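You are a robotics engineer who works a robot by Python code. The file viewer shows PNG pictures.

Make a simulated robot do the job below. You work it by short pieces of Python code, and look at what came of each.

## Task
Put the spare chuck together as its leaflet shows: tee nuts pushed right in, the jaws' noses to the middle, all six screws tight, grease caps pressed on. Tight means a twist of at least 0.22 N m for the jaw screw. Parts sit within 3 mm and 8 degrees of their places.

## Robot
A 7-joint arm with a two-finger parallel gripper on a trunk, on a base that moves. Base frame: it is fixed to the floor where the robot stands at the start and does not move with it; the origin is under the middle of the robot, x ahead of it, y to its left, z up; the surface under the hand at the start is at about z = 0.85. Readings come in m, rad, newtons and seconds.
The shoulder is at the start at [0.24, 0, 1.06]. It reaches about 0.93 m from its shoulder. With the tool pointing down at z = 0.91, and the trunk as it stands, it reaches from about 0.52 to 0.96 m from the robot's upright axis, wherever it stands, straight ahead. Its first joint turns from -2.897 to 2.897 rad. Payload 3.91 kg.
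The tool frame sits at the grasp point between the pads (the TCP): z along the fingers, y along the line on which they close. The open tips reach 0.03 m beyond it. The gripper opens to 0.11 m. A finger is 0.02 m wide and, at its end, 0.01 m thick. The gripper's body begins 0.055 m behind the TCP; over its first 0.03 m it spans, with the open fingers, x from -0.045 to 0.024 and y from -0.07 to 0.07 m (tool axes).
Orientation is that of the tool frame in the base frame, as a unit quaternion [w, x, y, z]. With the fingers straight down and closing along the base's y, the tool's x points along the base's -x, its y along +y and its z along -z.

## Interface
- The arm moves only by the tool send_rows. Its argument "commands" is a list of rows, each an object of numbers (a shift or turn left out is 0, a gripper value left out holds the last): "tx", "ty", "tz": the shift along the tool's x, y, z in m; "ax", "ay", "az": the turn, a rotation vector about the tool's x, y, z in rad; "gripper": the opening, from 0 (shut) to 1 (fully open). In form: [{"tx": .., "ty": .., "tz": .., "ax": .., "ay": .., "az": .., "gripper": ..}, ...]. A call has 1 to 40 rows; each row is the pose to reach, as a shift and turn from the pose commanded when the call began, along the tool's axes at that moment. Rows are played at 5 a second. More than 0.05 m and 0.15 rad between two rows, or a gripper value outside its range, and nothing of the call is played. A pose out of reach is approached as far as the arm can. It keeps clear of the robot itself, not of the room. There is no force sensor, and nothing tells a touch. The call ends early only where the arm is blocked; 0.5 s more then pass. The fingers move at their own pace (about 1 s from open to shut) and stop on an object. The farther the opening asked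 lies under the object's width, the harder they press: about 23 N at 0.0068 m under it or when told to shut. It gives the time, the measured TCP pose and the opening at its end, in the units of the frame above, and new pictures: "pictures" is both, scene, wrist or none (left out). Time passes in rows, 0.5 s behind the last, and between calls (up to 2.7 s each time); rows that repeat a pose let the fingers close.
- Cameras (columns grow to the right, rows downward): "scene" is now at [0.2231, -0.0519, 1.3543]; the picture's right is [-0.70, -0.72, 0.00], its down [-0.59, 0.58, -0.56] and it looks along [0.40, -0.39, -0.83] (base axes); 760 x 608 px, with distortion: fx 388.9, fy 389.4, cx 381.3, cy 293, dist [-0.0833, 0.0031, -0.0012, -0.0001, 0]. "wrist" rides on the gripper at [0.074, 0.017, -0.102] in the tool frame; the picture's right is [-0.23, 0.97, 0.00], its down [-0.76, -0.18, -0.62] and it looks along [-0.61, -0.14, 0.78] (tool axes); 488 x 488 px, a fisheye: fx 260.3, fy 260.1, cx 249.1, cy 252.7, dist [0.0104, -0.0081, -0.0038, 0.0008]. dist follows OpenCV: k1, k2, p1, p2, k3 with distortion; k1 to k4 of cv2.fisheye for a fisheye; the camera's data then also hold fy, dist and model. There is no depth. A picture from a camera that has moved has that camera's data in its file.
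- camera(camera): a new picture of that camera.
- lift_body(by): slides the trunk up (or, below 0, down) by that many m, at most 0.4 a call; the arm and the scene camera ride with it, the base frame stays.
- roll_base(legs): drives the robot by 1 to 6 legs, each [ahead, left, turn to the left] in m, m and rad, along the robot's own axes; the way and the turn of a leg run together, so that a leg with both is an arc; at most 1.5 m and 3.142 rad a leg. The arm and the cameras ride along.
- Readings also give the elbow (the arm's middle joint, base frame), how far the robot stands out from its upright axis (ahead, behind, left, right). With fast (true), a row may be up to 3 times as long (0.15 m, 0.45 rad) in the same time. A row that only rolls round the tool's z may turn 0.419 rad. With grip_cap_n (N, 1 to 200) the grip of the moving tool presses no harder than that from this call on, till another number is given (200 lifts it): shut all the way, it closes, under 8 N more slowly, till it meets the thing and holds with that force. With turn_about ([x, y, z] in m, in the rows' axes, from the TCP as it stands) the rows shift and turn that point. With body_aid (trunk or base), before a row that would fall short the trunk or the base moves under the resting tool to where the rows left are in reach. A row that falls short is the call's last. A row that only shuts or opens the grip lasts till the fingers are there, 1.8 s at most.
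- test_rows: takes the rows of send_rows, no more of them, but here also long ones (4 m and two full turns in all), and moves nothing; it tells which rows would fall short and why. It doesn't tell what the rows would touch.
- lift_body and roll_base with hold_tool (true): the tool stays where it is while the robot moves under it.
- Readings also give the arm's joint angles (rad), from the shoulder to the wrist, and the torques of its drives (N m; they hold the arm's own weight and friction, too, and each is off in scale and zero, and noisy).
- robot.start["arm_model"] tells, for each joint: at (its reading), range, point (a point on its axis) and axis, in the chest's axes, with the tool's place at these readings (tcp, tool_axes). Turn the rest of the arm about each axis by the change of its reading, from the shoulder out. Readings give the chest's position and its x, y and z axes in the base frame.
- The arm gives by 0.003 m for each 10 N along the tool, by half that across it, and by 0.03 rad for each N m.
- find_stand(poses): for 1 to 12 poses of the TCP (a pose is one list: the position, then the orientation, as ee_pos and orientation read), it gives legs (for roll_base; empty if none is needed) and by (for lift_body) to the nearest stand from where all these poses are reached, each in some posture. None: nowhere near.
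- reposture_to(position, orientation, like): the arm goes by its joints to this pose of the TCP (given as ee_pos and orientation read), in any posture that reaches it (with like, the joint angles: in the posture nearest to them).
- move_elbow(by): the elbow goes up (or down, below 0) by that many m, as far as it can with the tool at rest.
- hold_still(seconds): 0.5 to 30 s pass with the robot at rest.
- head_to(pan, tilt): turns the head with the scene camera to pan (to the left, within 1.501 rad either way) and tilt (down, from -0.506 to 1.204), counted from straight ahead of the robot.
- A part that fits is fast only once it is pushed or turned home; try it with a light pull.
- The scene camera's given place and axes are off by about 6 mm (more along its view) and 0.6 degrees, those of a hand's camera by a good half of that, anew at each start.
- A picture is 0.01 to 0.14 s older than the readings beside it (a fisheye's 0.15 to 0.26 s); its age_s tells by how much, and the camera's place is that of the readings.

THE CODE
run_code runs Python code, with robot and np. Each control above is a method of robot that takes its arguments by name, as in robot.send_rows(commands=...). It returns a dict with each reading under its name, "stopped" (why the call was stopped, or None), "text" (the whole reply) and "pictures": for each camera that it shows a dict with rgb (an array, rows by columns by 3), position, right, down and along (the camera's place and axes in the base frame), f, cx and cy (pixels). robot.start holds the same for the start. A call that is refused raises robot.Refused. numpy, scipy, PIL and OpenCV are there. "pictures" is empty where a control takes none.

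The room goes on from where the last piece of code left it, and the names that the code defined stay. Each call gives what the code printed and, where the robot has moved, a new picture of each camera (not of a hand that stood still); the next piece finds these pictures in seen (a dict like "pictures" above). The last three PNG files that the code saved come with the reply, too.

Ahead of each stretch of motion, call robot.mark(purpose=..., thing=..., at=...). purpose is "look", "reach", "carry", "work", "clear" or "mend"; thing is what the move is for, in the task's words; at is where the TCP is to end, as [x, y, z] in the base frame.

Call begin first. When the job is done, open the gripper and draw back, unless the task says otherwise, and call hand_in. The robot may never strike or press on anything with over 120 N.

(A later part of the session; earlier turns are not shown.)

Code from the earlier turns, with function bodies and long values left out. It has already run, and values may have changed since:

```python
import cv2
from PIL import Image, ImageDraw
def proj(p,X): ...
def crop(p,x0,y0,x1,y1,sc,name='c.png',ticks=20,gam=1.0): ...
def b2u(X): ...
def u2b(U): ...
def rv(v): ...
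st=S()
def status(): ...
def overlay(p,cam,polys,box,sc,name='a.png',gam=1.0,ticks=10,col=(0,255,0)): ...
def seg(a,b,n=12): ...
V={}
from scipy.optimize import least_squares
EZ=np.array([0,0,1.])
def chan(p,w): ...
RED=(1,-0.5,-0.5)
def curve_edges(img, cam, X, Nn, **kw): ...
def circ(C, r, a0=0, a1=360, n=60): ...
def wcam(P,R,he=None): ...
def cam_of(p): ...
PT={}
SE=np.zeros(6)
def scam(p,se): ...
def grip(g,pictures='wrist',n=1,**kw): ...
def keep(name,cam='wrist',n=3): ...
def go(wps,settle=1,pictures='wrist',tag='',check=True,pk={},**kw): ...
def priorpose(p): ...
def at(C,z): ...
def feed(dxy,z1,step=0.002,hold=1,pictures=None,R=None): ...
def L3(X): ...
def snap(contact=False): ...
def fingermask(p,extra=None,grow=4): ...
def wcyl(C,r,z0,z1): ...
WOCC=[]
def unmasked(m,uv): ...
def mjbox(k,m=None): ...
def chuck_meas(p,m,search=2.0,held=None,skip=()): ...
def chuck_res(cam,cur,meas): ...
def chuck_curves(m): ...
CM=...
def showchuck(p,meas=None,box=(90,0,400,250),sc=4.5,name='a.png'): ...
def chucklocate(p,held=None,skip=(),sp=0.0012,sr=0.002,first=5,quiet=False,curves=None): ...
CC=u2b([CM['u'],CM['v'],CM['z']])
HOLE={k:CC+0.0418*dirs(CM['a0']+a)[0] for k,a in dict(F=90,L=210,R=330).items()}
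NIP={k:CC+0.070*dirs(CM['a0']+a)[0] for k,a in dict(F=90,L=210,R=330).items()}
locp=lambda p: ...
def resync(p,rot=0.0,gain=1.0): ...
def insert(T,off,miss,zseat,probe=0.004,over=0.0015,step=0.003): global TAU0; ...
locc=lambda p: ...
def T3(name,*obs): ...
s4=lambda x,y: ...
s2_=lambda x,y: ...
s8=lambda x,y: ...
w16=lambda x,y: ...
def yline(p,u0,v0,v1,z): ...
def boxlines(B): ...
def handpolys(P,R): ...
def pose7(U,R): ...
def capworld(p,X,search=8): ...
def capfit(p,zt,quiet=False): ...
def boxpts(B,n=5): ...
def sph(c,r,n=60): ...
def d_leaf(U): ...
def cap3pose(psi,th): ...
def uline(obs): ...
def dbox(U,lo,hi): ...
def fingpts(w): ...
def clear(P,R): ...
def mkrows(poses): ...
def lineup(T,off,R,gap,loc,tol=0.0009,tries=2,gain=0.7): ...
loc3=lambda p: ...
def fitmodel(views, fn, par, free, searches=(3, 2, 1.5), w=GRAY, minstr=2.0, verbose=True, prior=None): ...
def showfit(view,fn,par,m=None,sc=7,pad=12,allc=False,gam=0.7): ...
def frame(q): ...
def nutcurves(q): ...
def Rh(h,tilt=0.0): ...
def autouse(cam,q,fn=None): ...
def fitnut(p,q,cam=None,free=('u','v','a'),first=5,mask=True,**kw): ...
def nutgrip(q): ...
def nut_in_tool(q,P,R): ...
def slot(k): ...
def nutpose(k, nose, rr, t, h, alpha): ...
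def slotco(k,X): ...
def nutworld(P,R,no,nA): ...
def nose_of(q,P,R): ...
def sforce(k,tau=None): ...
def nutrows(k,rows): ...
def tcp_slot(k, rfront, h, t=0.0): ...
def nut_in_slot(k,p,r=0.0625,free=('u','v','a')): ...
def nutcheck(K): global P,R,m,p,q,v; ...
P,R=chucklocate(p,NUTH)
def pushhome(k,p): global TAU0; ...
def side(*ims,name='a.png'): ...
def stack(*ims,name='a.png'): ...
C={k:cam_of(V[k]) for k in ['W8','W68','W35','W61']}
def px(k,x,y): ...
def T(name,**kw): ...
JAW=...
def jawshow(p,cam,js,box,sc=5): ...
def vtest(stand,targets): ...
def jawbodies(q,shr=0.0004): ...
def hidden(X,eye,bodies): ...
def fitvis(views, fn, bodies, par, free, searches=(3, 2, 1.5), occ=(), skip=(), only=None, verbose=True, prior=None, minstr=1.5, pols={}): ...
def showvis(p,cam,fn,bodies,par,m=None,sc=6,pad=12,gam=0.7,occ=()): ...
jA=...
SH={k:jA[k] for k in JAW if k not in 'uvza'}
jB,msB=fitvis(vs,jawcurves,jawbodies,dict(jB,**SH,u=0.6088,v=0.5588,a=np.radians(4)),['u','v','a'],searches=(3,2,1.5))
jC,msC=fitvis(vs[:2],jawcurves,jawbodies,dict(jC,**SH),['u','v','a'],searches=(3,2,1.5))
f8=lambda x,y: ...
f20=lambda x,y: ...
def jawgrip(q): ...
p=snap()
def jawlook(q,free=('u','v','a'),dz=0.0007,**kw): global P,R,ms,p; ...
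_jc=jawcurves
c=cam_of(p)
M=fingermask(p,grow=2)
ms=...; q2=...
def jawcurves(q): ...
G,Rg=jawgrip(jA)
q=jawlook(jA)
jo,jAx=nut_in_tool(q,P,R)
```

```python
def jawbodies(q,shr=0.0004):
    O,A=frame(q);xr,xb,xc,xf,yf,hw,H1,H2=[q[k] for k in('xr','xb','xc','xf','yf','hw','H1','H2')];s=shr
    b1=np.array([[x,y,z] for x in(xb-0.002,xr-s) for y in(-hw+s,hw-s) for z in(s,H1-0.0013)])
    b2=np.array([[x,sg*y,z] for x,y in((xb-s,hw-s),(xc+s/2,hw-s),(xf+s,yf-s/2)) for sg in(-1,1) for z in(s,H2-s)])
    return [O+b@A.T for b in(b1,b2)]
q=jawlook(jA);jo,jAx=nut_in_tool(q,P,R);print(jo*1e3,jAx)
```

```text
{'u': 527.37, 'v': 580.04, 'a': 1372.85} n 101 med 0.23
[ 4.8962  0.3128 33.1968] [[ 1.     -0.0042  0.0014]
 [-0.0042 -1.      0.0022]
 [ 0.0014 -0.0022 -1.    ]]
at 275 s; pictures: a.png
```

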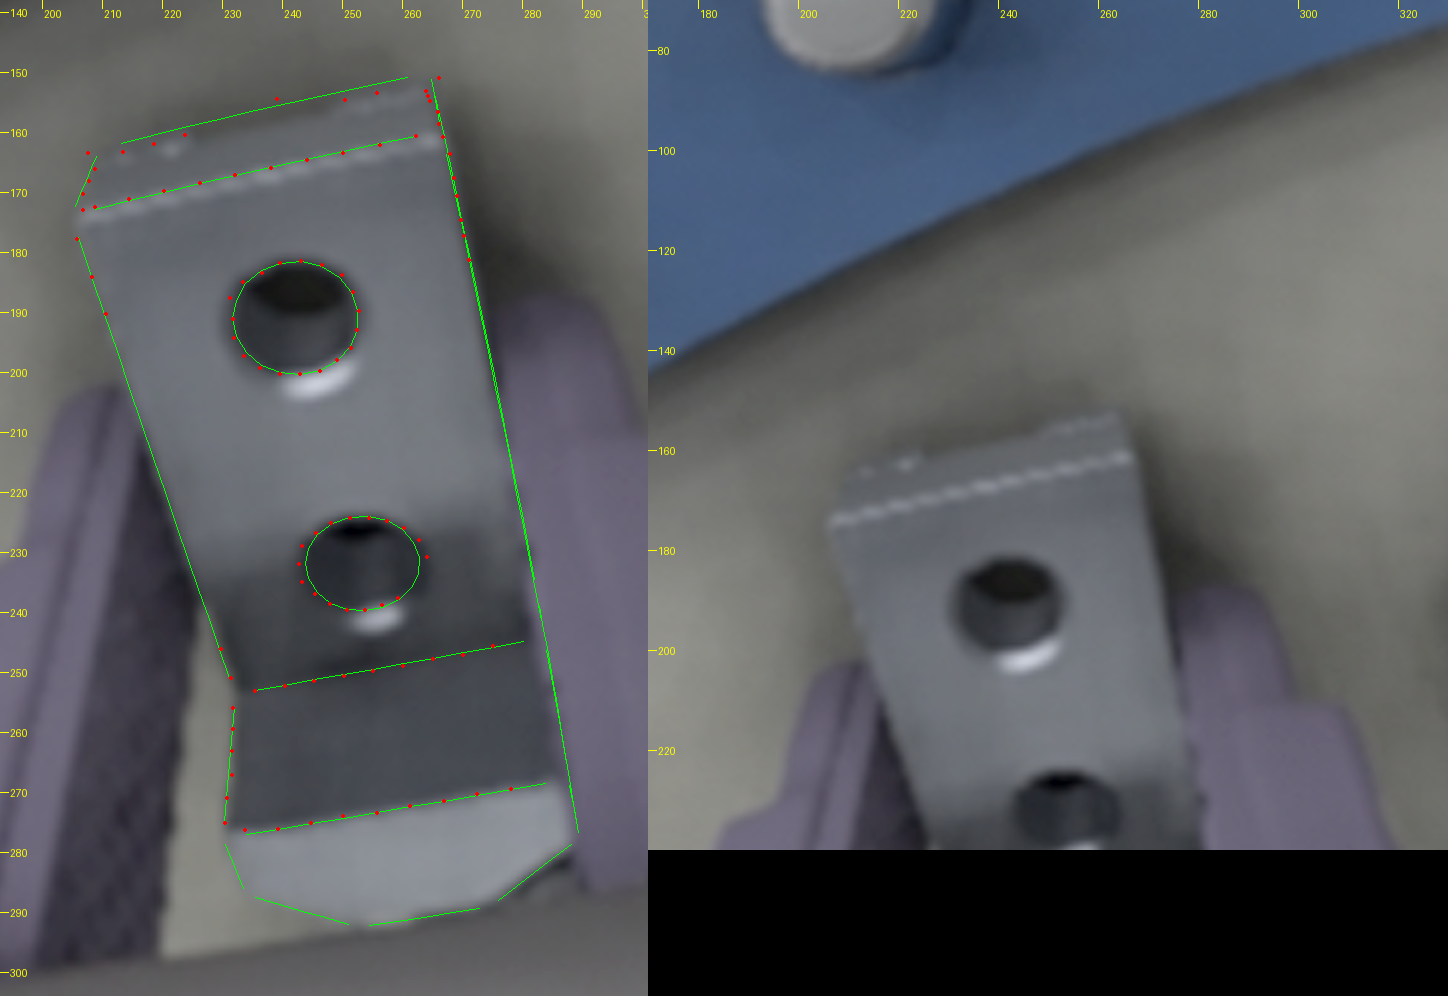

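```python
def seatcurves(q,keys='NRL'):
    o={};a=np.linspace(0,2*np.pi,20)
    for k in keys:
        er,et,ang=slot(k);D=np.cos(a)[:,None]*er+np.sin(a)[:,None]*et
        for s,n in((1,'P'),(-1,'M')): o['hole'+k+n]=(CC+(q['r'+k]+s*q['hs']/2)*er+q['t'+k]*et+q['zh']*EZ+q['hr']*D,D)
    return o
sq=dict(rN=0.062,rR=0.062,rL=0.062,tN=0,tR=0,tL=0,zh=0.0138,hr=0.0042,hs=0.025)
def useholes(p,keys):
    c=cam_of(p);M=fingermask(p,grow=2);cur=seatcurves(sq);return (p,c,M,{n:1 for n in cur if n[4] in keys and unmasked(M,proj(c,cur[n][0])).mean()>0.9})
vw=[useholes(V[k],ks) for k,ks in(('W79','R'),('W86','RL'),('W85','R'),('W92','NL'),('W91','L'))]
print([list(v[3]) for v in vw])
sq,ms=fitmodel(vw,seatcurves,sq,['rN','rR','rL','tN','tR','tL','zh','hr','hs'],searches=(3,2,1.5))
for v,m in zip(vw,ms): print(v[0]['name'],np.round(np.abs(chuck_res(v[1],seatcurves(sq),m)).mean(),2))
```

```text
[['holeRM'], ['holeLM'], [], ['holeNM'], []]
{'rN': 8071.27, 'rR': 8071.7, 'rL': 8075.0, 'tN': -290.4, 'tR': -281.69, 'tL': -279.03, 'zh': -2119.75, 'hr': 80.2, 'hs': 15114.18} n 60 med 0.19
W79 0.3
W86 0.27
Traceback (most recent call last):
  File "code142", line 14, in <module>
    for v,m in zip(vw,ms): print(v[0]['name'],np.round(np.abs(chuck_res(v[1],seatcurves(sq),m)).mean(),2))
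                                                              ~~~~~~~~~^^^^^^^^^^^^^^^^^^^^^^^
  File "code65", line 58, in chuck_res
    return np.concatenate(r)
           ~~~~~~~~~~~~~~^^^
ValueError: need at least one array to concatenate
at 275 s; pictures: none, as the robot has not moved
```

```python
sq=dict(rN=0.062,rR=0.062,rL=0.062,tN=0,tR=0,tL=0,zh=0.0138,hr=0.0042,hs=0.025)
vw=[(V[k],cam_of(V[k]),None,{'hole'+n:1 for n in ns}) for k,ns in(('W79',['RM','RP']),('W86',['RM','LM','LP']),('W85',['RM']),('W92',['NM','NP','LM']),('W91',['LM']))]
sq,ms=fitmodel(vw,seatcurves,sq,['rN','rR','rL','tN','tR','tL','zh','hr','hs'],searches=(3,2,1.5))
for v,m in zip(vw,ms):
    if m: print(v[0]['name'],np.round(np.abs(chuck_res(v[1],seatcurves(sq),m)).mean(),2))
side(*[overlay(v[0],v[1],[X for X,N in seatcurves(sq).values()],(60,10,280,210),3,None,0.7,20) for v in (vw[1],vw[3])])
```

```text
{'rN': 61.79, 'rR': 61.31, 'rL': 61.88, 'tN': 0.0, 'tR': 0.26, 'tL': -0.17, 'zh': 15.59, 'hr': 4.22, 'hs': 24.77} n 200 med 0.22
W79 0.38
W86 0.29
W85 0.25
W92 0.28
W91 0.31
at 275 s; pictures: a.png
```

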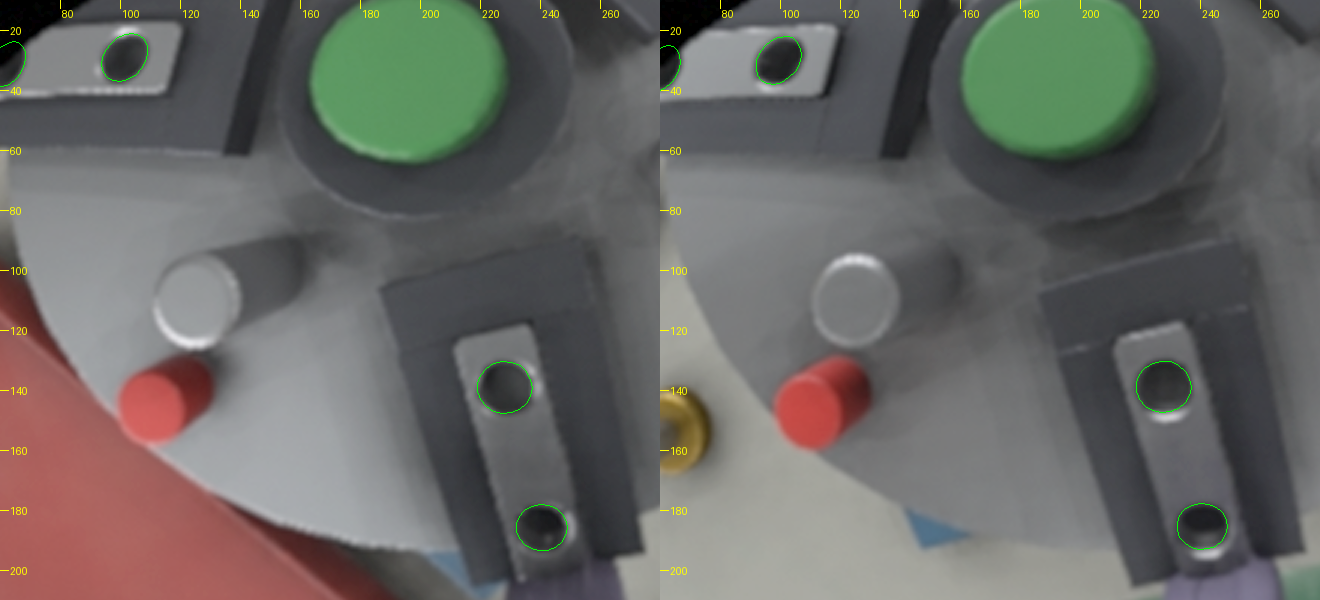

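```python
JR=0.0617
def jawpose(k,h,dr=0.0,dt=0.0):
    er,et,ang=slot(k);Aw=np.stack([er,et,EZ],1);R=Aw@jAx.T;return CC+(JR+dr)*er+dt*et+(CM['h']+h)*EZ-R@jo,R
def jawworld(P,R):
    q=nutworld(P,R,jo,jAx);return dict(JAW,**SH,**{k:q[k] for k in 'uvzabc'})
def jawheld(): return [jo+np.array([[x,y,z] for x in(-0.039,0.029) for y in(-0.017,0.017) for z in(-0.001,0.018)])@jAx.T,jo+np.array([[x,y,z] for x in(-0.039,-0.022) for y in(-0.017,0.017) for z in(-0.001,0.038)])@jAx.T]
def jawcheck(k,contact=False,update=True):
    global p,P,R,jo,jAx
    p=snap(contact);P,R=chucklocate(p,jawheld());c=cam_of(p);M=fingermask(p,grow=2);q=jawworld(P,R)
    q,ms=fitvis([(p,c,M)],jawcurves,jawbodies,q,['u','v','a'],searches=(2.5,1.5),skip=('rearb','bot'));o,A=nut_in_tool(q,P,R);print('  in tool',o*1e3)
    if update: jo,jAx=o,A
    O,A=frame(q);s=slotco(k,O)-[JR,0,CM['h']];print('  jaw off its seat (r,t,h) mm',s*1e3,'angle %.2f pitch %.2f roll %.2f'%((np.degrees(q['a'])-slot(k)[2]+180)%360-180,np.degrees(q['b']),np.degrees(q['c'])))
    side(showchuck(p,p['meas'],box=(60,60,440,310),sc=2.8,name=None),showvis(p,c,jawcurves,jawbodies,q,ms[0],sc=4.5,pad=20));return q,s
K='L';resync(p,0.5);Ph,Rj=jawpose(K,0.012)
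robot.mark(purpose="carry",thing="jaw",at=L3(jawpose(K,0)[0]))
go([(st.p+[0,0,0.02],None,None,0.015),(at(st.p,1.04),None,None),(at(Ph,1.04),Rj,None),(Ph,Rj,None,0.015)],settle=3,blend=0.04);status()
q,s=jawcheck(K)
```

```text
t 279.4 stopped None | uvz [0.2824 0.51   0.9854] err mm [ 1.4 -2.3  1.9] rot mrad [ 4.2 -1.6 -3.8] w 0.0297 
 q [-1.127  1.834  1.344  2.059  1.236  1.641 -2.018] base [-0.3044, -0.1305, -0.729] chest z 1.0541 elbow [0.0049 0.2776 1.1548]
chuck W97 n 31 med 0.27 uvz [0.2812 0.5096 0.9862] d [ 0.5  0.2 -0.3 -0.2  0.1 -0. ]
{'u': 277.04, 'v': 512.32, 'a': 2609.6} n 86 med 0.25
  in tool [ 4.8304  0.3082 33.1965]
  jaw off its seat (r,t,h) mm [ 1.4246 -1.6205 14.736 ] angle -0.71 pitch 0.16 roll 0.15
at 279 s; pictures: scene, wrist, a.png
```

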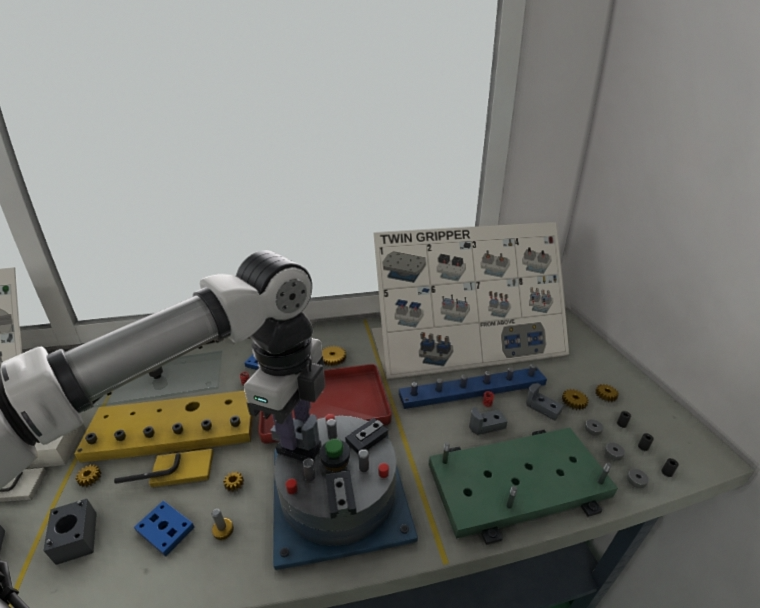

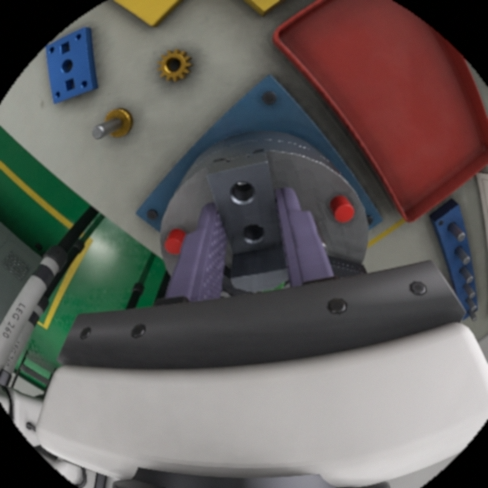

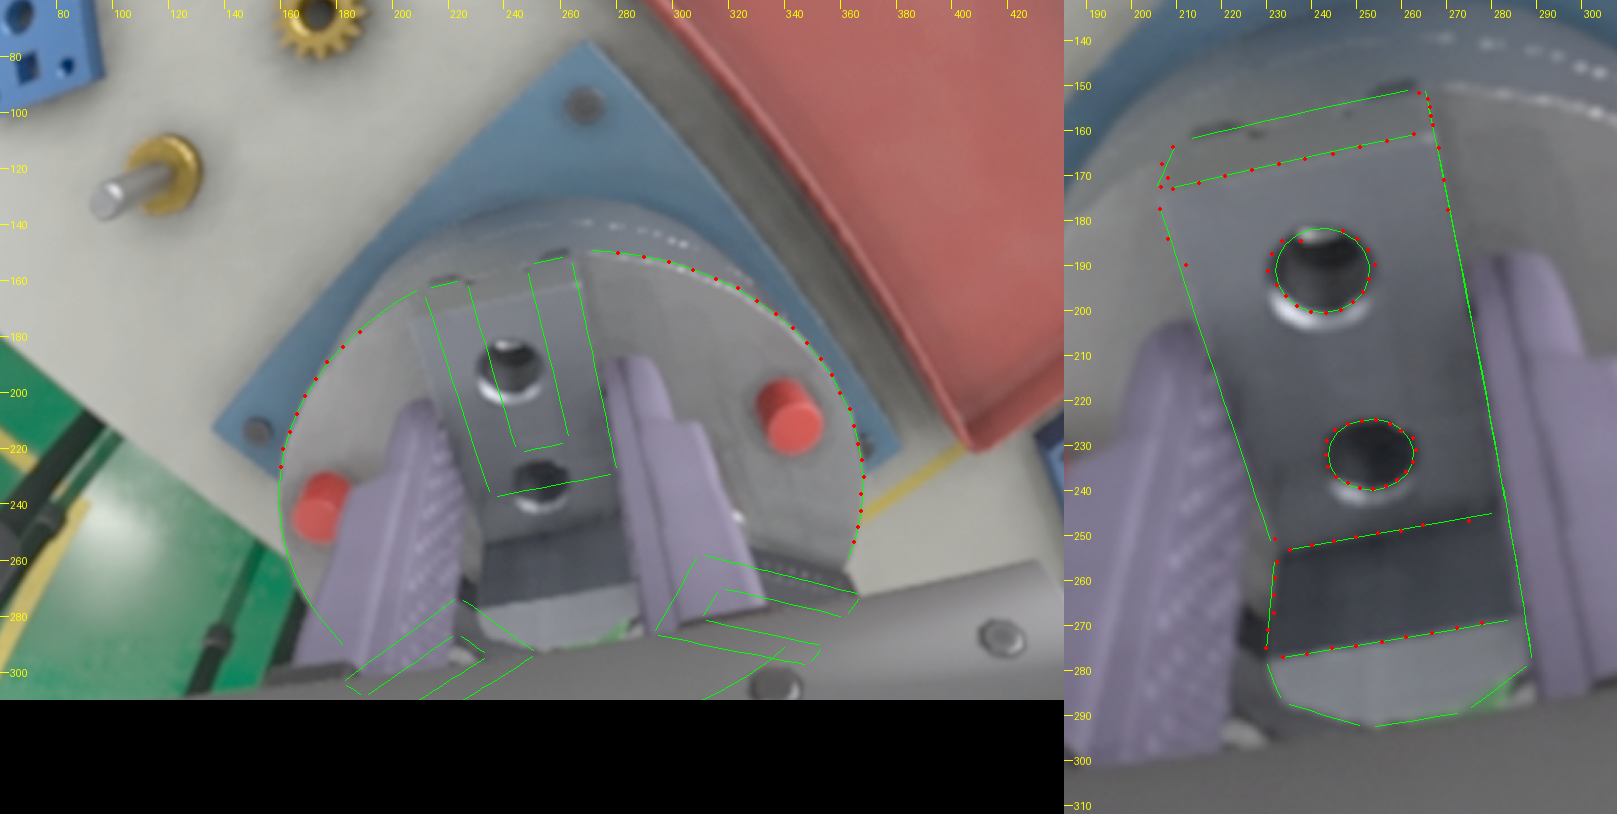

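```python
print({k:b2u(v) for k,v in NIP.items()},{k:b2u(v) for k,v in HOLE.items()})
c=cam_of(p)
L=[circ(at(NIP[k],0.9403),0.0065) for k in NIP]+[circ(PT[k],0.005) for k in('bFL','bNL','bNR')]+[circ(at(HOLE[k],0.957),0.0065) for k in HOLE]
overlay(p,c,L,(120,60,400,290),5.5,'a.png',0.7,20)
```

```text
{'F': array([0.3307, 0.5496, 0.9267]), 'L': array([0.2705, 0.4443, 0.9267]), 'R': array([0.3918, 0.4448, 0.9267])} {'F': array([0.3309, 0.5214, 0.9267]), 'L': array([0.2949, 0.4585, 0.9267]), 'R': array([0.3673, 0.4588, 0.9267])}
at 279 s; pictures: a.png
```

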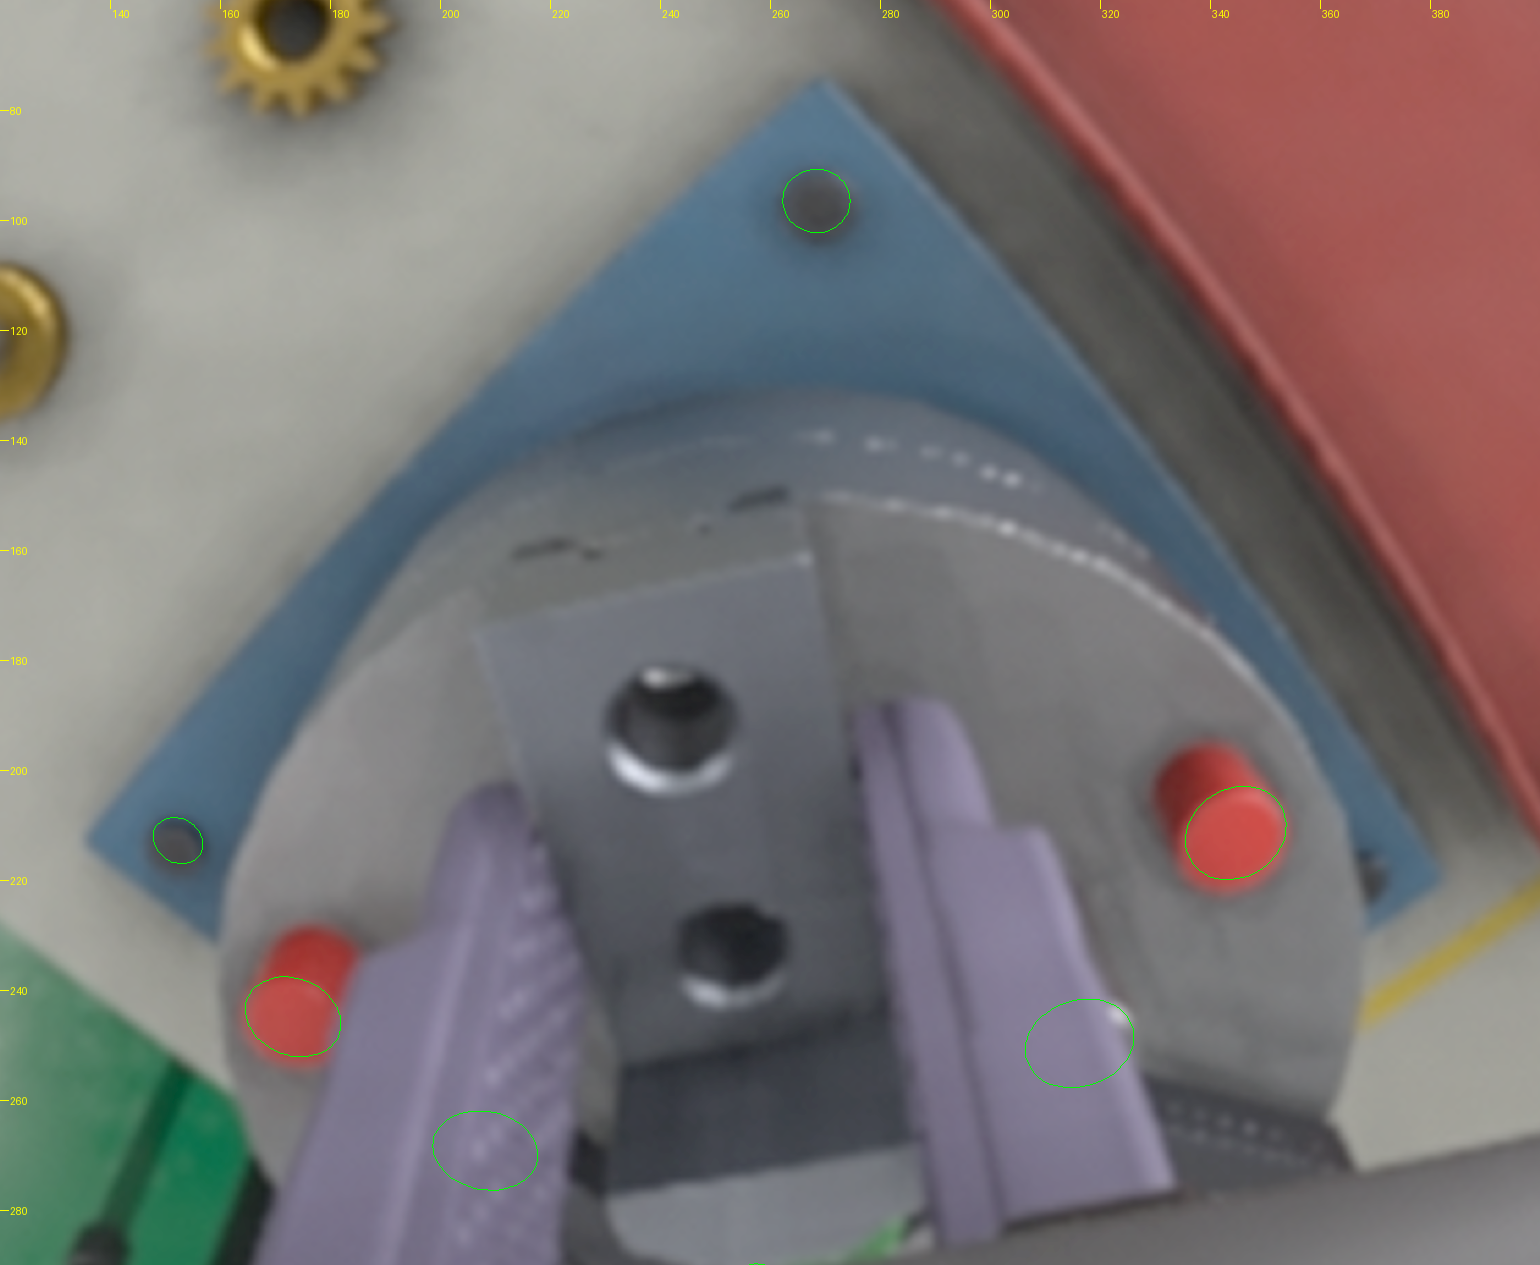

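```python
def cylsil(Cc,r,z0,z1,eye,bottom=True):
    d=(eye-Cc)[:2];D=np.linalg.norm(d);ph=np.arctan2(d[1],d[0]);al=np.arccos(min(r/max(D,1e-6),1));o={}
    nv=lambda a:np.stack([np.cos(a),np.sin(a),0*a],-1)
    a=np.linspace(ph+al+0.15,ph+2*np.pi-al-0.15,14);o['t']=(at(Cc,z1)+r*nv(a),nv(a))
    if bottom: a=np.linspace(ph-al+0.2,ph+al-0.2,10);o['b']=(at(Cc,z0)+r*nv(a),nv(a))
    for s,n in((1,'l'),(-1,'r')):
        N=nv(np.array(ph+s*al));o[n]=(seg(at(Cc,z0+0.002)+r*N,at(Cc,z1-0.002)+r*N,4),N)
    return o
CAPM=dict(r=0.0068,z0=0.928,z1=0.9403,**{k+c:0.0 for k in NIP for c in 'uv'})
def capcurves(m,eye,keys='FLR'):
    o={}
    for k in keys:
        for n,v in cylsil(NIP[k]+u2b([m[k+'u'],m[k+'v'],0]),m['r'],m['z0'],m['z1'],eye).items(): o['cap'+k+n]=v
    return o
def capmeas(p,cam,m,search,held=None,occ=()):
    img=chan(p,RED);M=fingermask(p,held,grow=2);out=[];B=list(occ)
    for n,(X,N) in capcurves(m,cam['position']).items():
        ok=unmasked(M,proj(cam,X))
        if B: ok&=~hidden(X,cam['position'],B)
        if ok.sum()<2: continue
        e,k2,s=curve_edges(img,cam,X,np.broadcast_to(N,X.shape),search=search,pol=-1,minstr=3.0);ok&=k2
        if ok.any(): out.append((n,np.where(ok)[0],e[ok]))
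    return out
ks=['W79','W82','W83','W84','W85','W86','W89','W90','W91','W92']
for srch in(3,1.5):
    MS=[(cam_of(V[k]),capmeas(V[k],cam_of(V[k]),CAPM,srch)) for k in ks];fr=list(CAPM)
    def f(x):
        m=dict(zip(fr,x));return np.concatenate([chuck_res(c,capcurves(m,c['position']),me) for c,me in MS if me])
    s_=least_squares(f,[CAPM[k] for k in fr],x_scale=1e-3,loss='cauchy',f_scale=0.5);CAPM=dict(zip(fr,s_.x))
print({k:round(v*1e3,2) for k,v in CAPM.items()},len(s_.fun),np.median(np.abs(s_.fun)))
def chucklocate2(p,held=None,skip=(),sp=0.0012,sr=0.002,first=4,occ=(),rimw=0.6,quiet=False):
    P0,R0=priorpose(p);p.pop('pose',None);p['occ']=list(WOCC);cur=chuck_curves(CM);x=np.zeros(6)
    for srch in (first,2.5,1.5):
        p['pose']=(P0+x[:3],rv(x[3:])@R0);m=chuck_meas(p,CM,srch,held,skip);c0=cam_of(p);m2=capmeas(p,c0,CAPM,srch,held,occ);cur2=capcurves(CAPM,c0['position'])
        def f(x):
            c=wcam(P0+x[:3],rv(x[3:])@R0);r=np.r_[chuck_res(c,cur,m) if m else [],chuck_res(c,cur2,m2) if m2 else []];s_=0.4*max(1,srch/2.5);r=np.sign(r)*s_*np.sqrt(np.log1p((r/s_)**2))
            n1=sum(len(a[1]) for a in m);r[:n1]*=rimw
            return np.r_[r/0.6,x[:2]/(sp*2),x[2]/sp,x[3:]/sr]
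        x=least_squares(f,x,x_scale=1e-3).x
    p['pose']=(P0+x[:3],rv(x[3:])@R0);c=wcam(*p['pose']);r=chuck_res(c,cur,m) if m else np.zeros(1);r2=chuck_res(c,cur2,m2) if m2 else np.zeros(1);p['meas']=m+m2
    if not quiet: print('chuck',p['name'],'n',len(r),len(r2),'med %.2f %.2f'%(np.median(np.abs(r)),np.median(np.abs(r2))),'uvz',b2u(p['pose'][0]),'d',np.round(x*1e3,1))
    return p['pose']
for w in(1,0.6,0.2):
    P,R=chucklocate2(p,jawheld(),rimw=w);print((slotco(K,P+R@jo)-[JR,0,CM['h']])*1e3)
P,R=chucklocate2(p,jawheld());c=cam_of(p)
im=overlay(p,c,[X for X,N in capcurves(CAPM,c['position']).values()]+[X for n,(X,N) in chuck_curves(CM).items()]+[circ(PT[k],0.005) for k in('bFL','bNL','bNR')],(120,60,400,290),5.5,'a.png',0.7,20)
```

```text
{'r': np.float64(6.84), 'z0': np.float64(927.39), 'z1': np.float64(940.07), 'Fu': np.float64(-0.38), 'Fv': np.float64(-0.83), 'Lu': np.float64(-0.05), 'Lv': np.float64(0.11), 'Ru': np.float64(0.03), 'Rv': np.float64(0.62)} 633 0.22492879647511327
chuck W97 n 33 26 med 0.31 0.13 uvz [0.281  0.5095 0.9852] d [ 0.5  0.3 -1.4  0.3  0.2  1.5]
[ 1.519  -1.4608 13.6908]
chuck W97 n 33 26 med 0.36 0.08 uvz [0.2809 0.5096 0.9852] d [ 0.6  0.3 -1.4  0.3  0.   0.8]
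[ 1.6394 -1.4782 13.6889]
chuck W97 n 32 26 med 0.61 0.07 uvz [0.2805 0.5096 0.9857] d [ 1.   0.6 -0.8  0.1 -0.   0.2]
[ 2.0727 -1.3251 14.2436]
chuck W97 n 33 26 med 0.36 0.08 uvz [0.2809 0.5096 0.9852] d [ 0.6  0.3 -1.4  0.3  0.   0.8]
at 279 s; pictures: a.png
```

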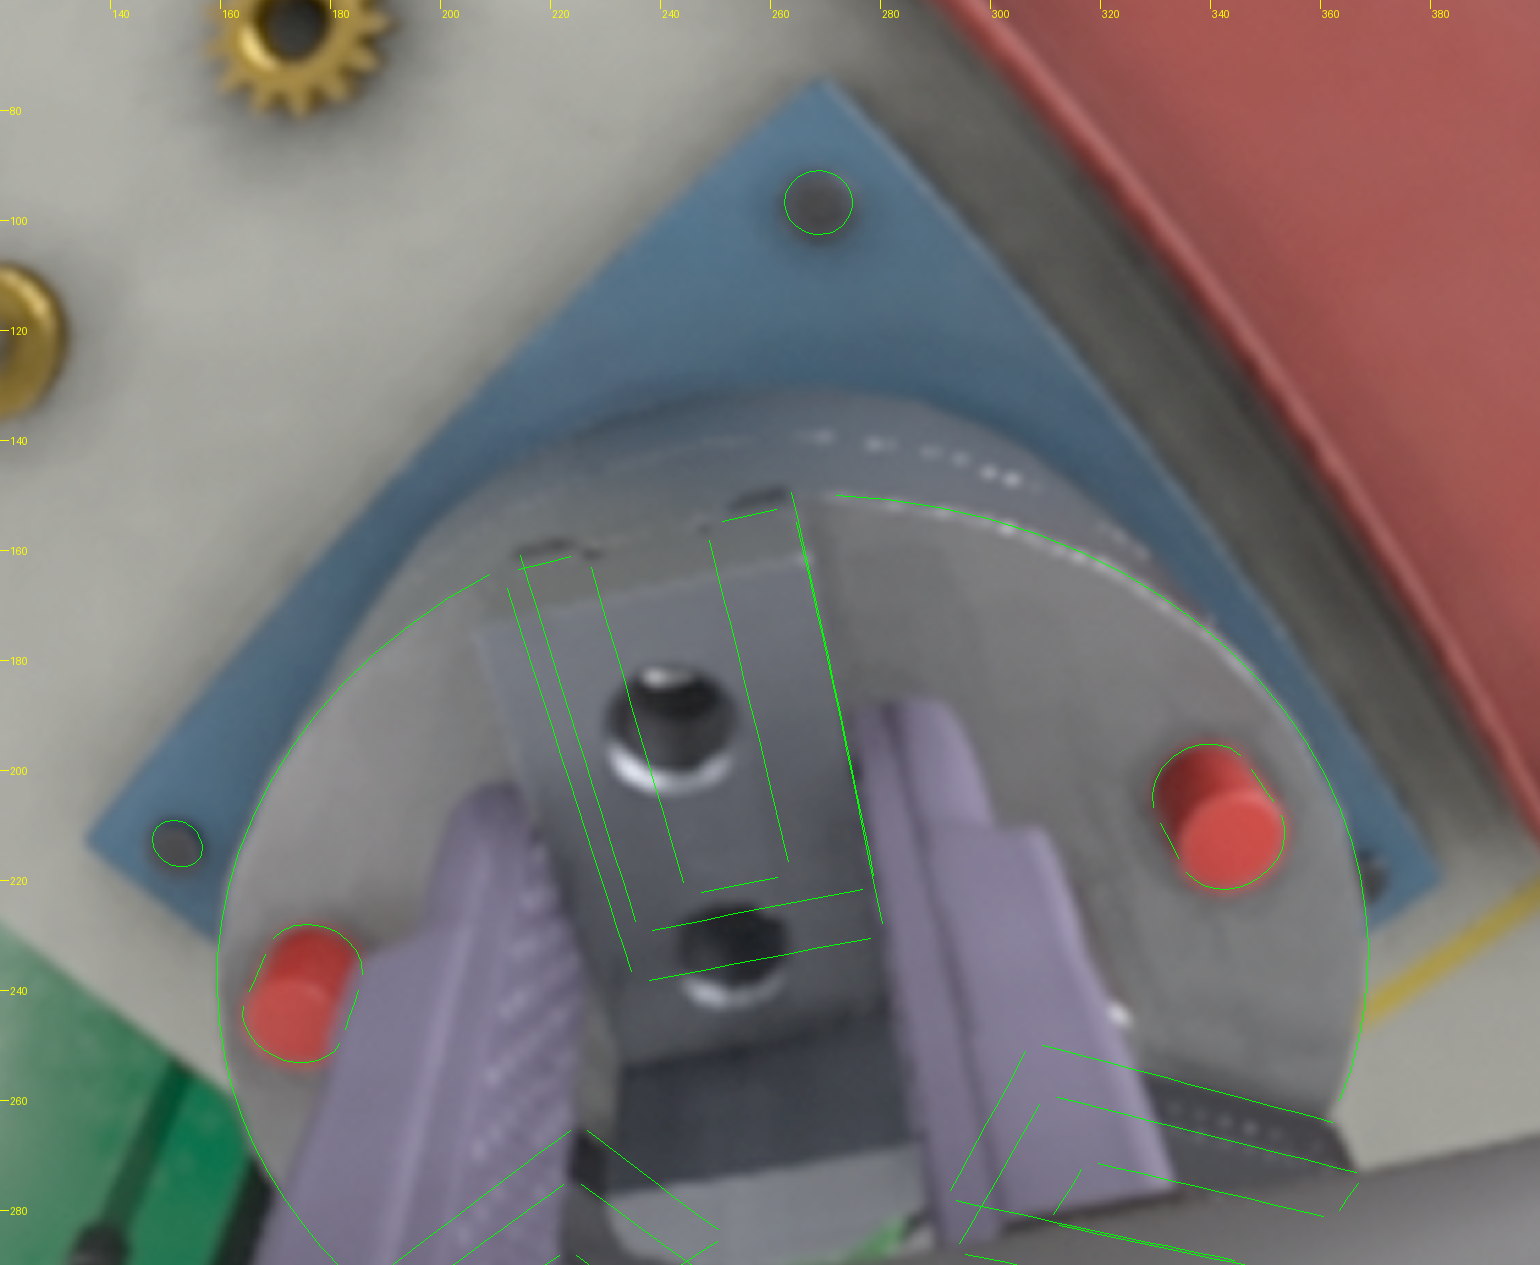

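```python
def jawcheck(k,contact=False,update=True):
    global p,P,R,jo,jAx
    p=snap(contact);P,R=chucklocate2(p,jawheld());c=cam_of(p);M=fingermask(p,grow=2);q=jawworld(P,R)
    q,ms=fitvis([(p,c,M)],jawcurves,jawbodies,q,['u','v','a'],searches=(2.5,1.5),skip=('rearb','bot'));o,A=nut_in_tool(q,P,R);print('  in tool',o*1e3)
    if update: jo,jAx=o,A
    O,A=frame(q);s=slotco(k,O)-[JR,0,CM['h']];print('  jaw off its seat (r,t,h) mm',s*1e3,'angle %.2f pitch %.2f roll %.2f'%((np.degrees(q['a'])-slot(k)[2]+180)%360-180,np.degrees(q['b']),np.degrees(q['c'])))
    side(showchuck(p,p['meas'],box=(140,110,400,310),sc=4,name=None),showvis(p,c,jawcurves,jawbodies,q,ms[0],sc=4.5,pad=20));return q,s
print(resync(p,0.8,0.9)*1e3)
go([(*jawpose(K,0.010),None,0.004),(*jawpose(K,0.007),None,0.003)],settle=3,acc=0.004,check=False);status()
q,s=jawcheck(K)
```

```text
[ 1.8157 -0.8806  1.5073]
t 280.7 stopped None | uvz [0.2831 0.5063 0.9792] err mm [-1.9 -0.4  0.7] rot mrad [ 2.2 -1.9 -5.5] w 0.0297 
 q [-1.127  1.829  1.358  2.073  1.246  1.628 -2.033] base [-0.3044, -0.1305, -0.729] chest z 1.0541 elbow [0.0036 0.2809 1.1535]
chuck W98 n 32 31 med 0.37 0.10 uvz [0.2824 0.5079 0.9783] d [ 0.4 -0.1 -0.6  0.1  0.1  0.6]
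{'u': 278.21, 'v': 510.68, 'a': 2624.43} n 85 med 0.25
  in tool [ 4.8895  0.3575 33.1967]
  jaw off its seat (r,t,h) mm [-0.4057 -0.7808  6.8434] angle 0.14 pitch 0.08 roll 0.09
at 281 s; pictures: scene, wrist, a.png
```

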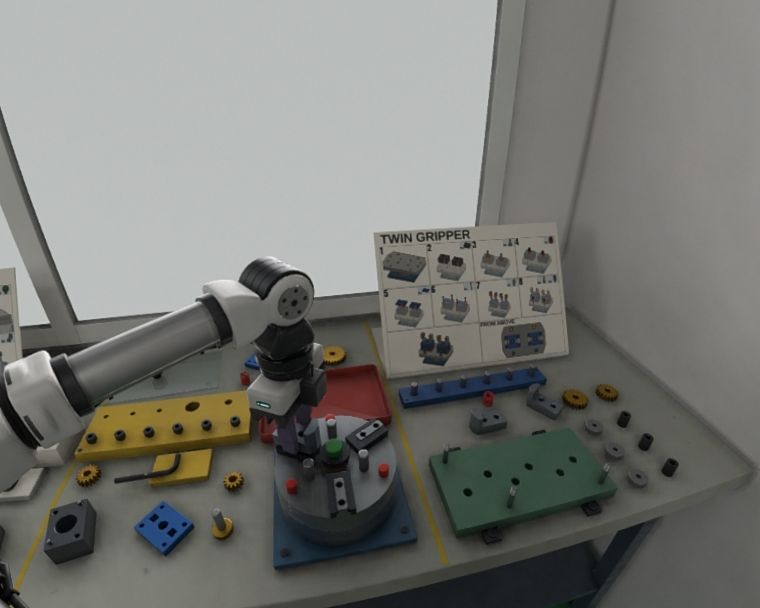

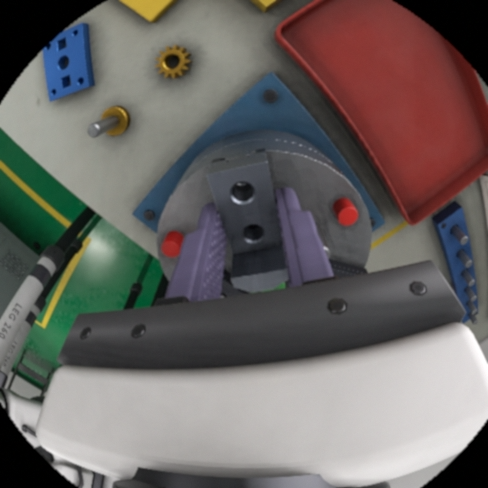

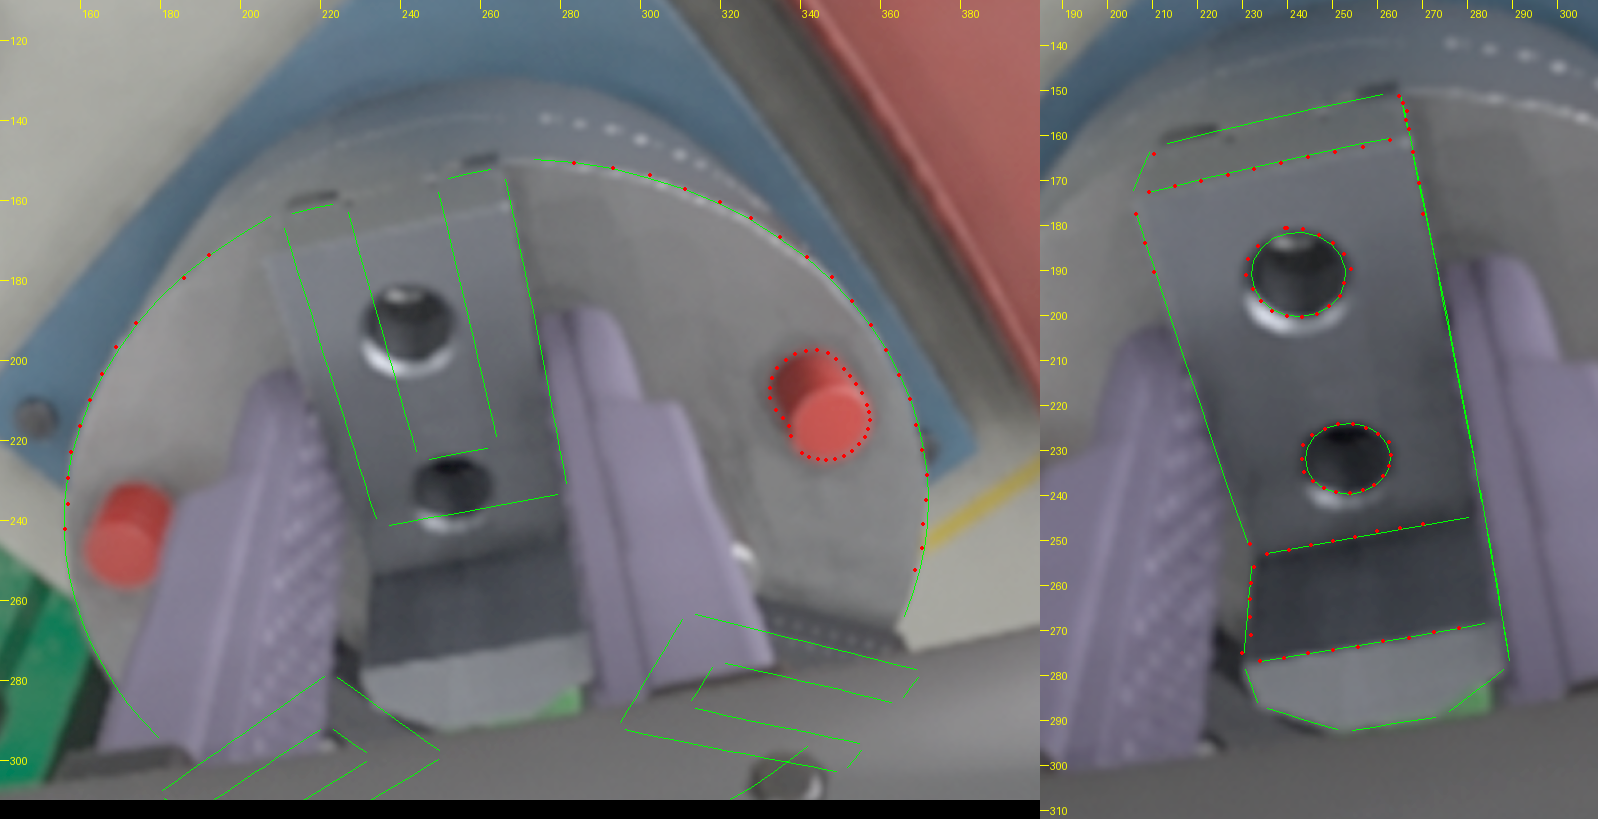

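```python
def fingermask(p,extra=None,grow=4):
    tc=wcam(np.zeros(3),np.eye(3));m=np.zeros((488,488),np.uint8)
    for s in(-1,1):
        for prof in(((0,0.0305),(0.011,0.0305),(0.0115,0.0),(0,0.0)),((0,0.011),(0.0165,0.011),(0.018,-0.05),(0,-0.05))):
            h=cv2.convexHull(proj(tc,np.array([[x,s*(p['w']/2+t),z] for x in(-0.011,0.012) for t,z in prof])).astype(np.float32));cv2.fillConvexPoly(m,h.astype(np.int32),1)
    if extra is not None:
        for e in extra: cv2.fillConvexPoly(m,cv2.convexHull(proj(tc,np.asarray(e)).astype(np.float32)).astype(np.int32),1)
    cv2.fillPoly(m,[np.array([[60,345],[78,305],[445,252],[462,280],[488,488],[0,488]],np.int32)],1)
    yy,xx=np.mgrid[:488,:488];m[np.hypot(xx-249,yy-252)>268]=1
    return cv2.dilate(m,np.ones((2*grow+1,2*grow+1),np.uint8))
M=fingermask(p,grow=1);im=p['rgb'].copy();im[(M>0)&(cv2.erode(M,np.ones((3,3),np.uint8))==0)]=(0,255,0);crop(im,140,150,380,320,4,'b.png')
P,R=chucklocate2(p,jawheld());s=slotco(K,P+R@jo)-[JR,0,CM['h']];print(s*1e3)
er,et,_=slot(K);TAU0=np.array(st.last['joint torques']);zseat=st.p[2]-s[2]
F=feed(b2u(-0.7*(s[0]*er+s[1]*et)),zseat+0.0022,step=0.0016,hold=2)
if F[2]<4.5: F=feed(None,zseat-0.0012,step=0.0017,hold=3,pictures='wrist')
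q,s=jawcheck(K,True,False)
```

```text
chuck W98 n 36 46 med 0.52 0.12 uvz [0.2822 0.508  0.9783] d [ 0.6  0.  -0.6 -0.8 -0.3 -1.1]
[-0.2013 -0.7862  6.8541]
feed z cmd 0.9738 read 0.9749 (err 1.1) F [ 0.1 -0.1  0.1] w 0.0297
feed z cmd 0.9704 read 0.9749 (err 4.5) F [-0.3 -0.3  9.7] w 0.0297
chuck W99 n 37 46 med 0.47 0.12 uvz [0.2819 0.5068 0.9737] d [-0.   0.9 -1.1 -0.5 -0.2 -0.6]
{'u': 277.82, 'v': 509.73, 'a': 2624.22} n 89 med 0.22
  in tool [ 4.8919  0.3794 33.1968]
  jaw off its seat (r,t,h) mm [-0.5439  0.2371  2.2722] angle 0.13 pitch 0.05 roll -0.11
at 283 s; pictures: scene, wrist, b.png, a.png
```

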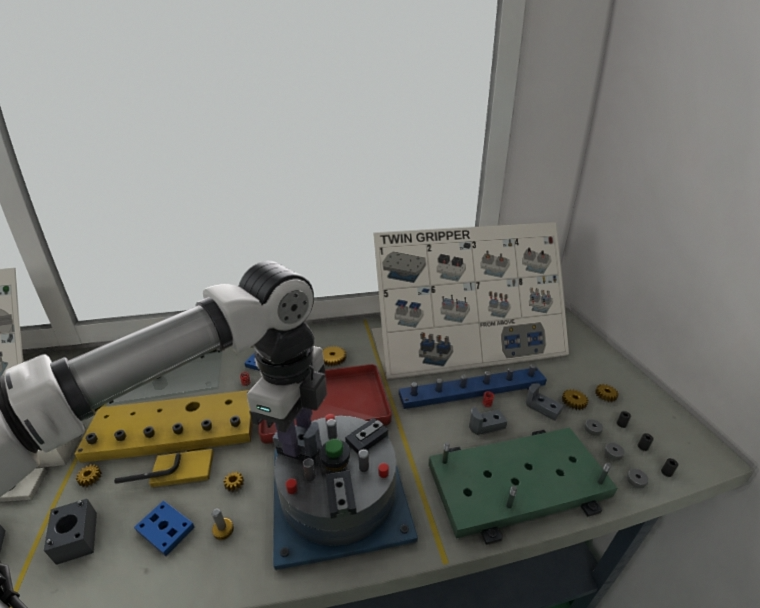

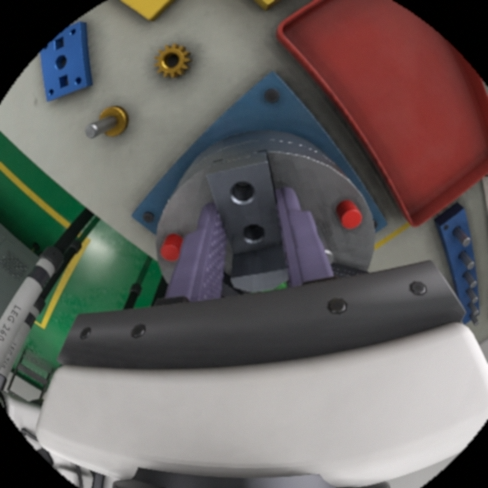

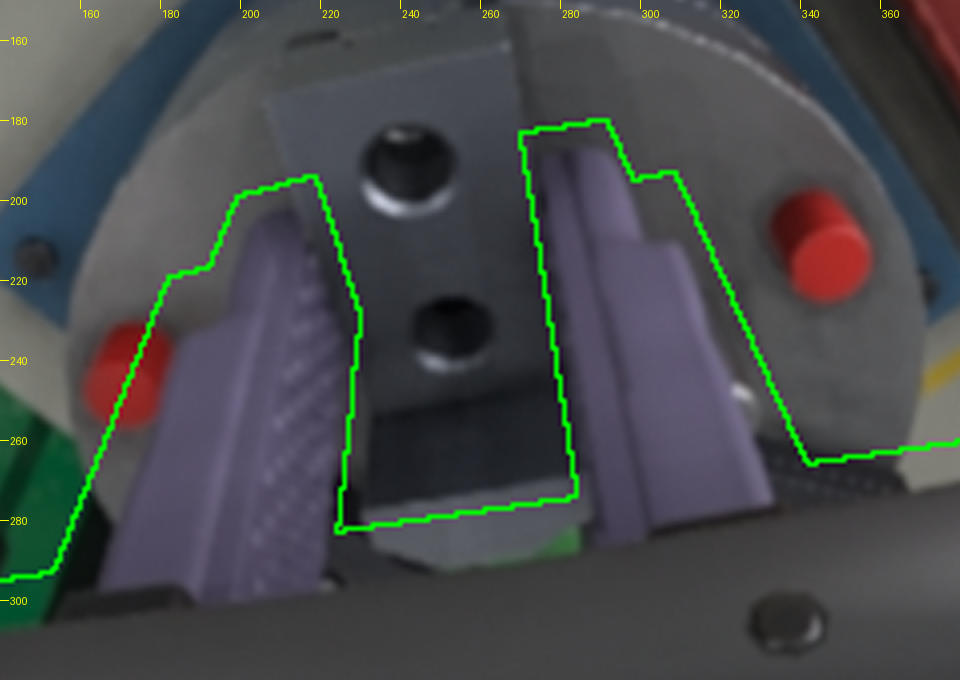

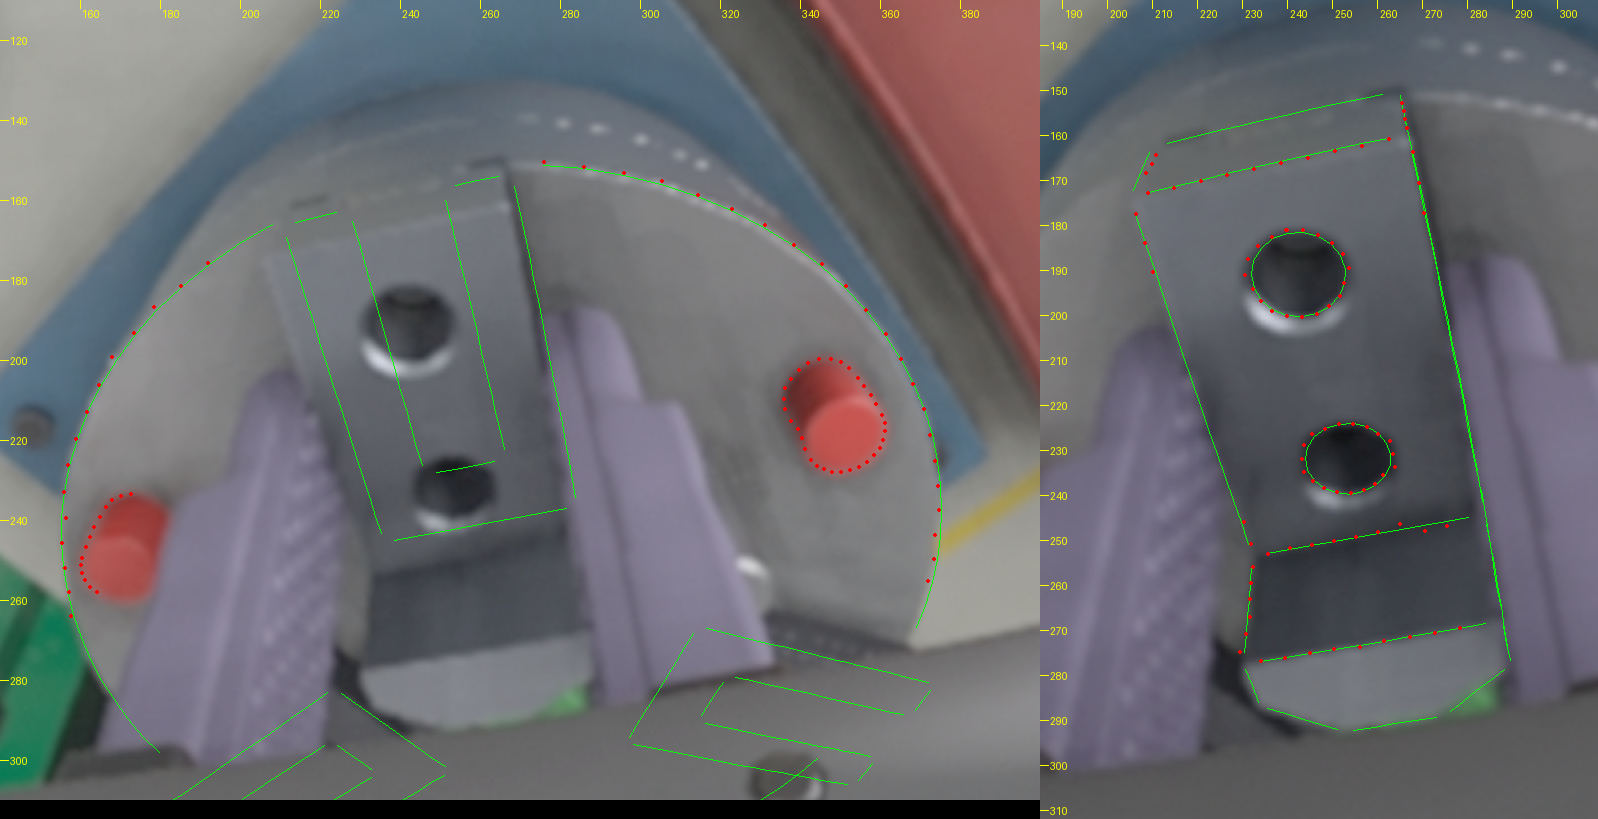

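```python
vs=[(V[k],C[k],None) for k in C]
for j in (dict(jA,u=0.52605,v=0.58034),jB):
    q0=dict(j,z=0.849,H1=j['H1']+0.001,H2=j['H2']+0.001)
    fitvis(vs,jawcurves,jawbodies,q0,['u','v','a','z','xr','xb','xc','xf','yf','hw','H1','H2'],searches=(2,1.5,1.5),skip=('hole',))
s=keep('S23','scene',6);cs=scam(s,SE)
O,A=frame(q);uv=proj(cs,O)
a=overlay(s,cs,[X for n,(X,N) in chuck_curves(CM).items()],(uv[0]-35,uv[1]-40,uv[0]+45,uv[1]+25),10,None,0.6);b=crop(s,uv[0]-35,uv[1]-40,uv[0]+45,uv[1]+25,10,None,10,0.6)
side(a,b)
def enh(im,lo,hi): return Image.fromarray(np.clip((np.array(im).astype(float)-lo)*255/(hi-lo),0,255).astype(np.uint8))
side(*[enh(crop(V[k],200,135,280,205,6.5,None,10),30,120) for k in('W97','W98','W99')],name='b.png')
```

```text
{'u': 826.25, 'v': 2085.69, 'a': 1373.92, 'z': 849.83, 'xr': -1509.05, 'xb': -1558.52, 'xc': -1565.52, 'xf': -1572.03, 'yf': 5.99, 'hw': 15.13, 'H1': 17.26, 'H2': 36.66} n 500 med 0.27
{'u': 2299.85, 'v': 633.21, 'a': 44.12, 'z': 849.15, 'xr': -1667.3, 'xb': -1715.38, 'xc': -1722.54, 'xf': -1729.4, 'yf': 5.98, 'hw': 15.12, 'H1': 17.58, 'H2': 36.77} n 491 med 0.29
at 283 s; pictures: a.png, b.png
```

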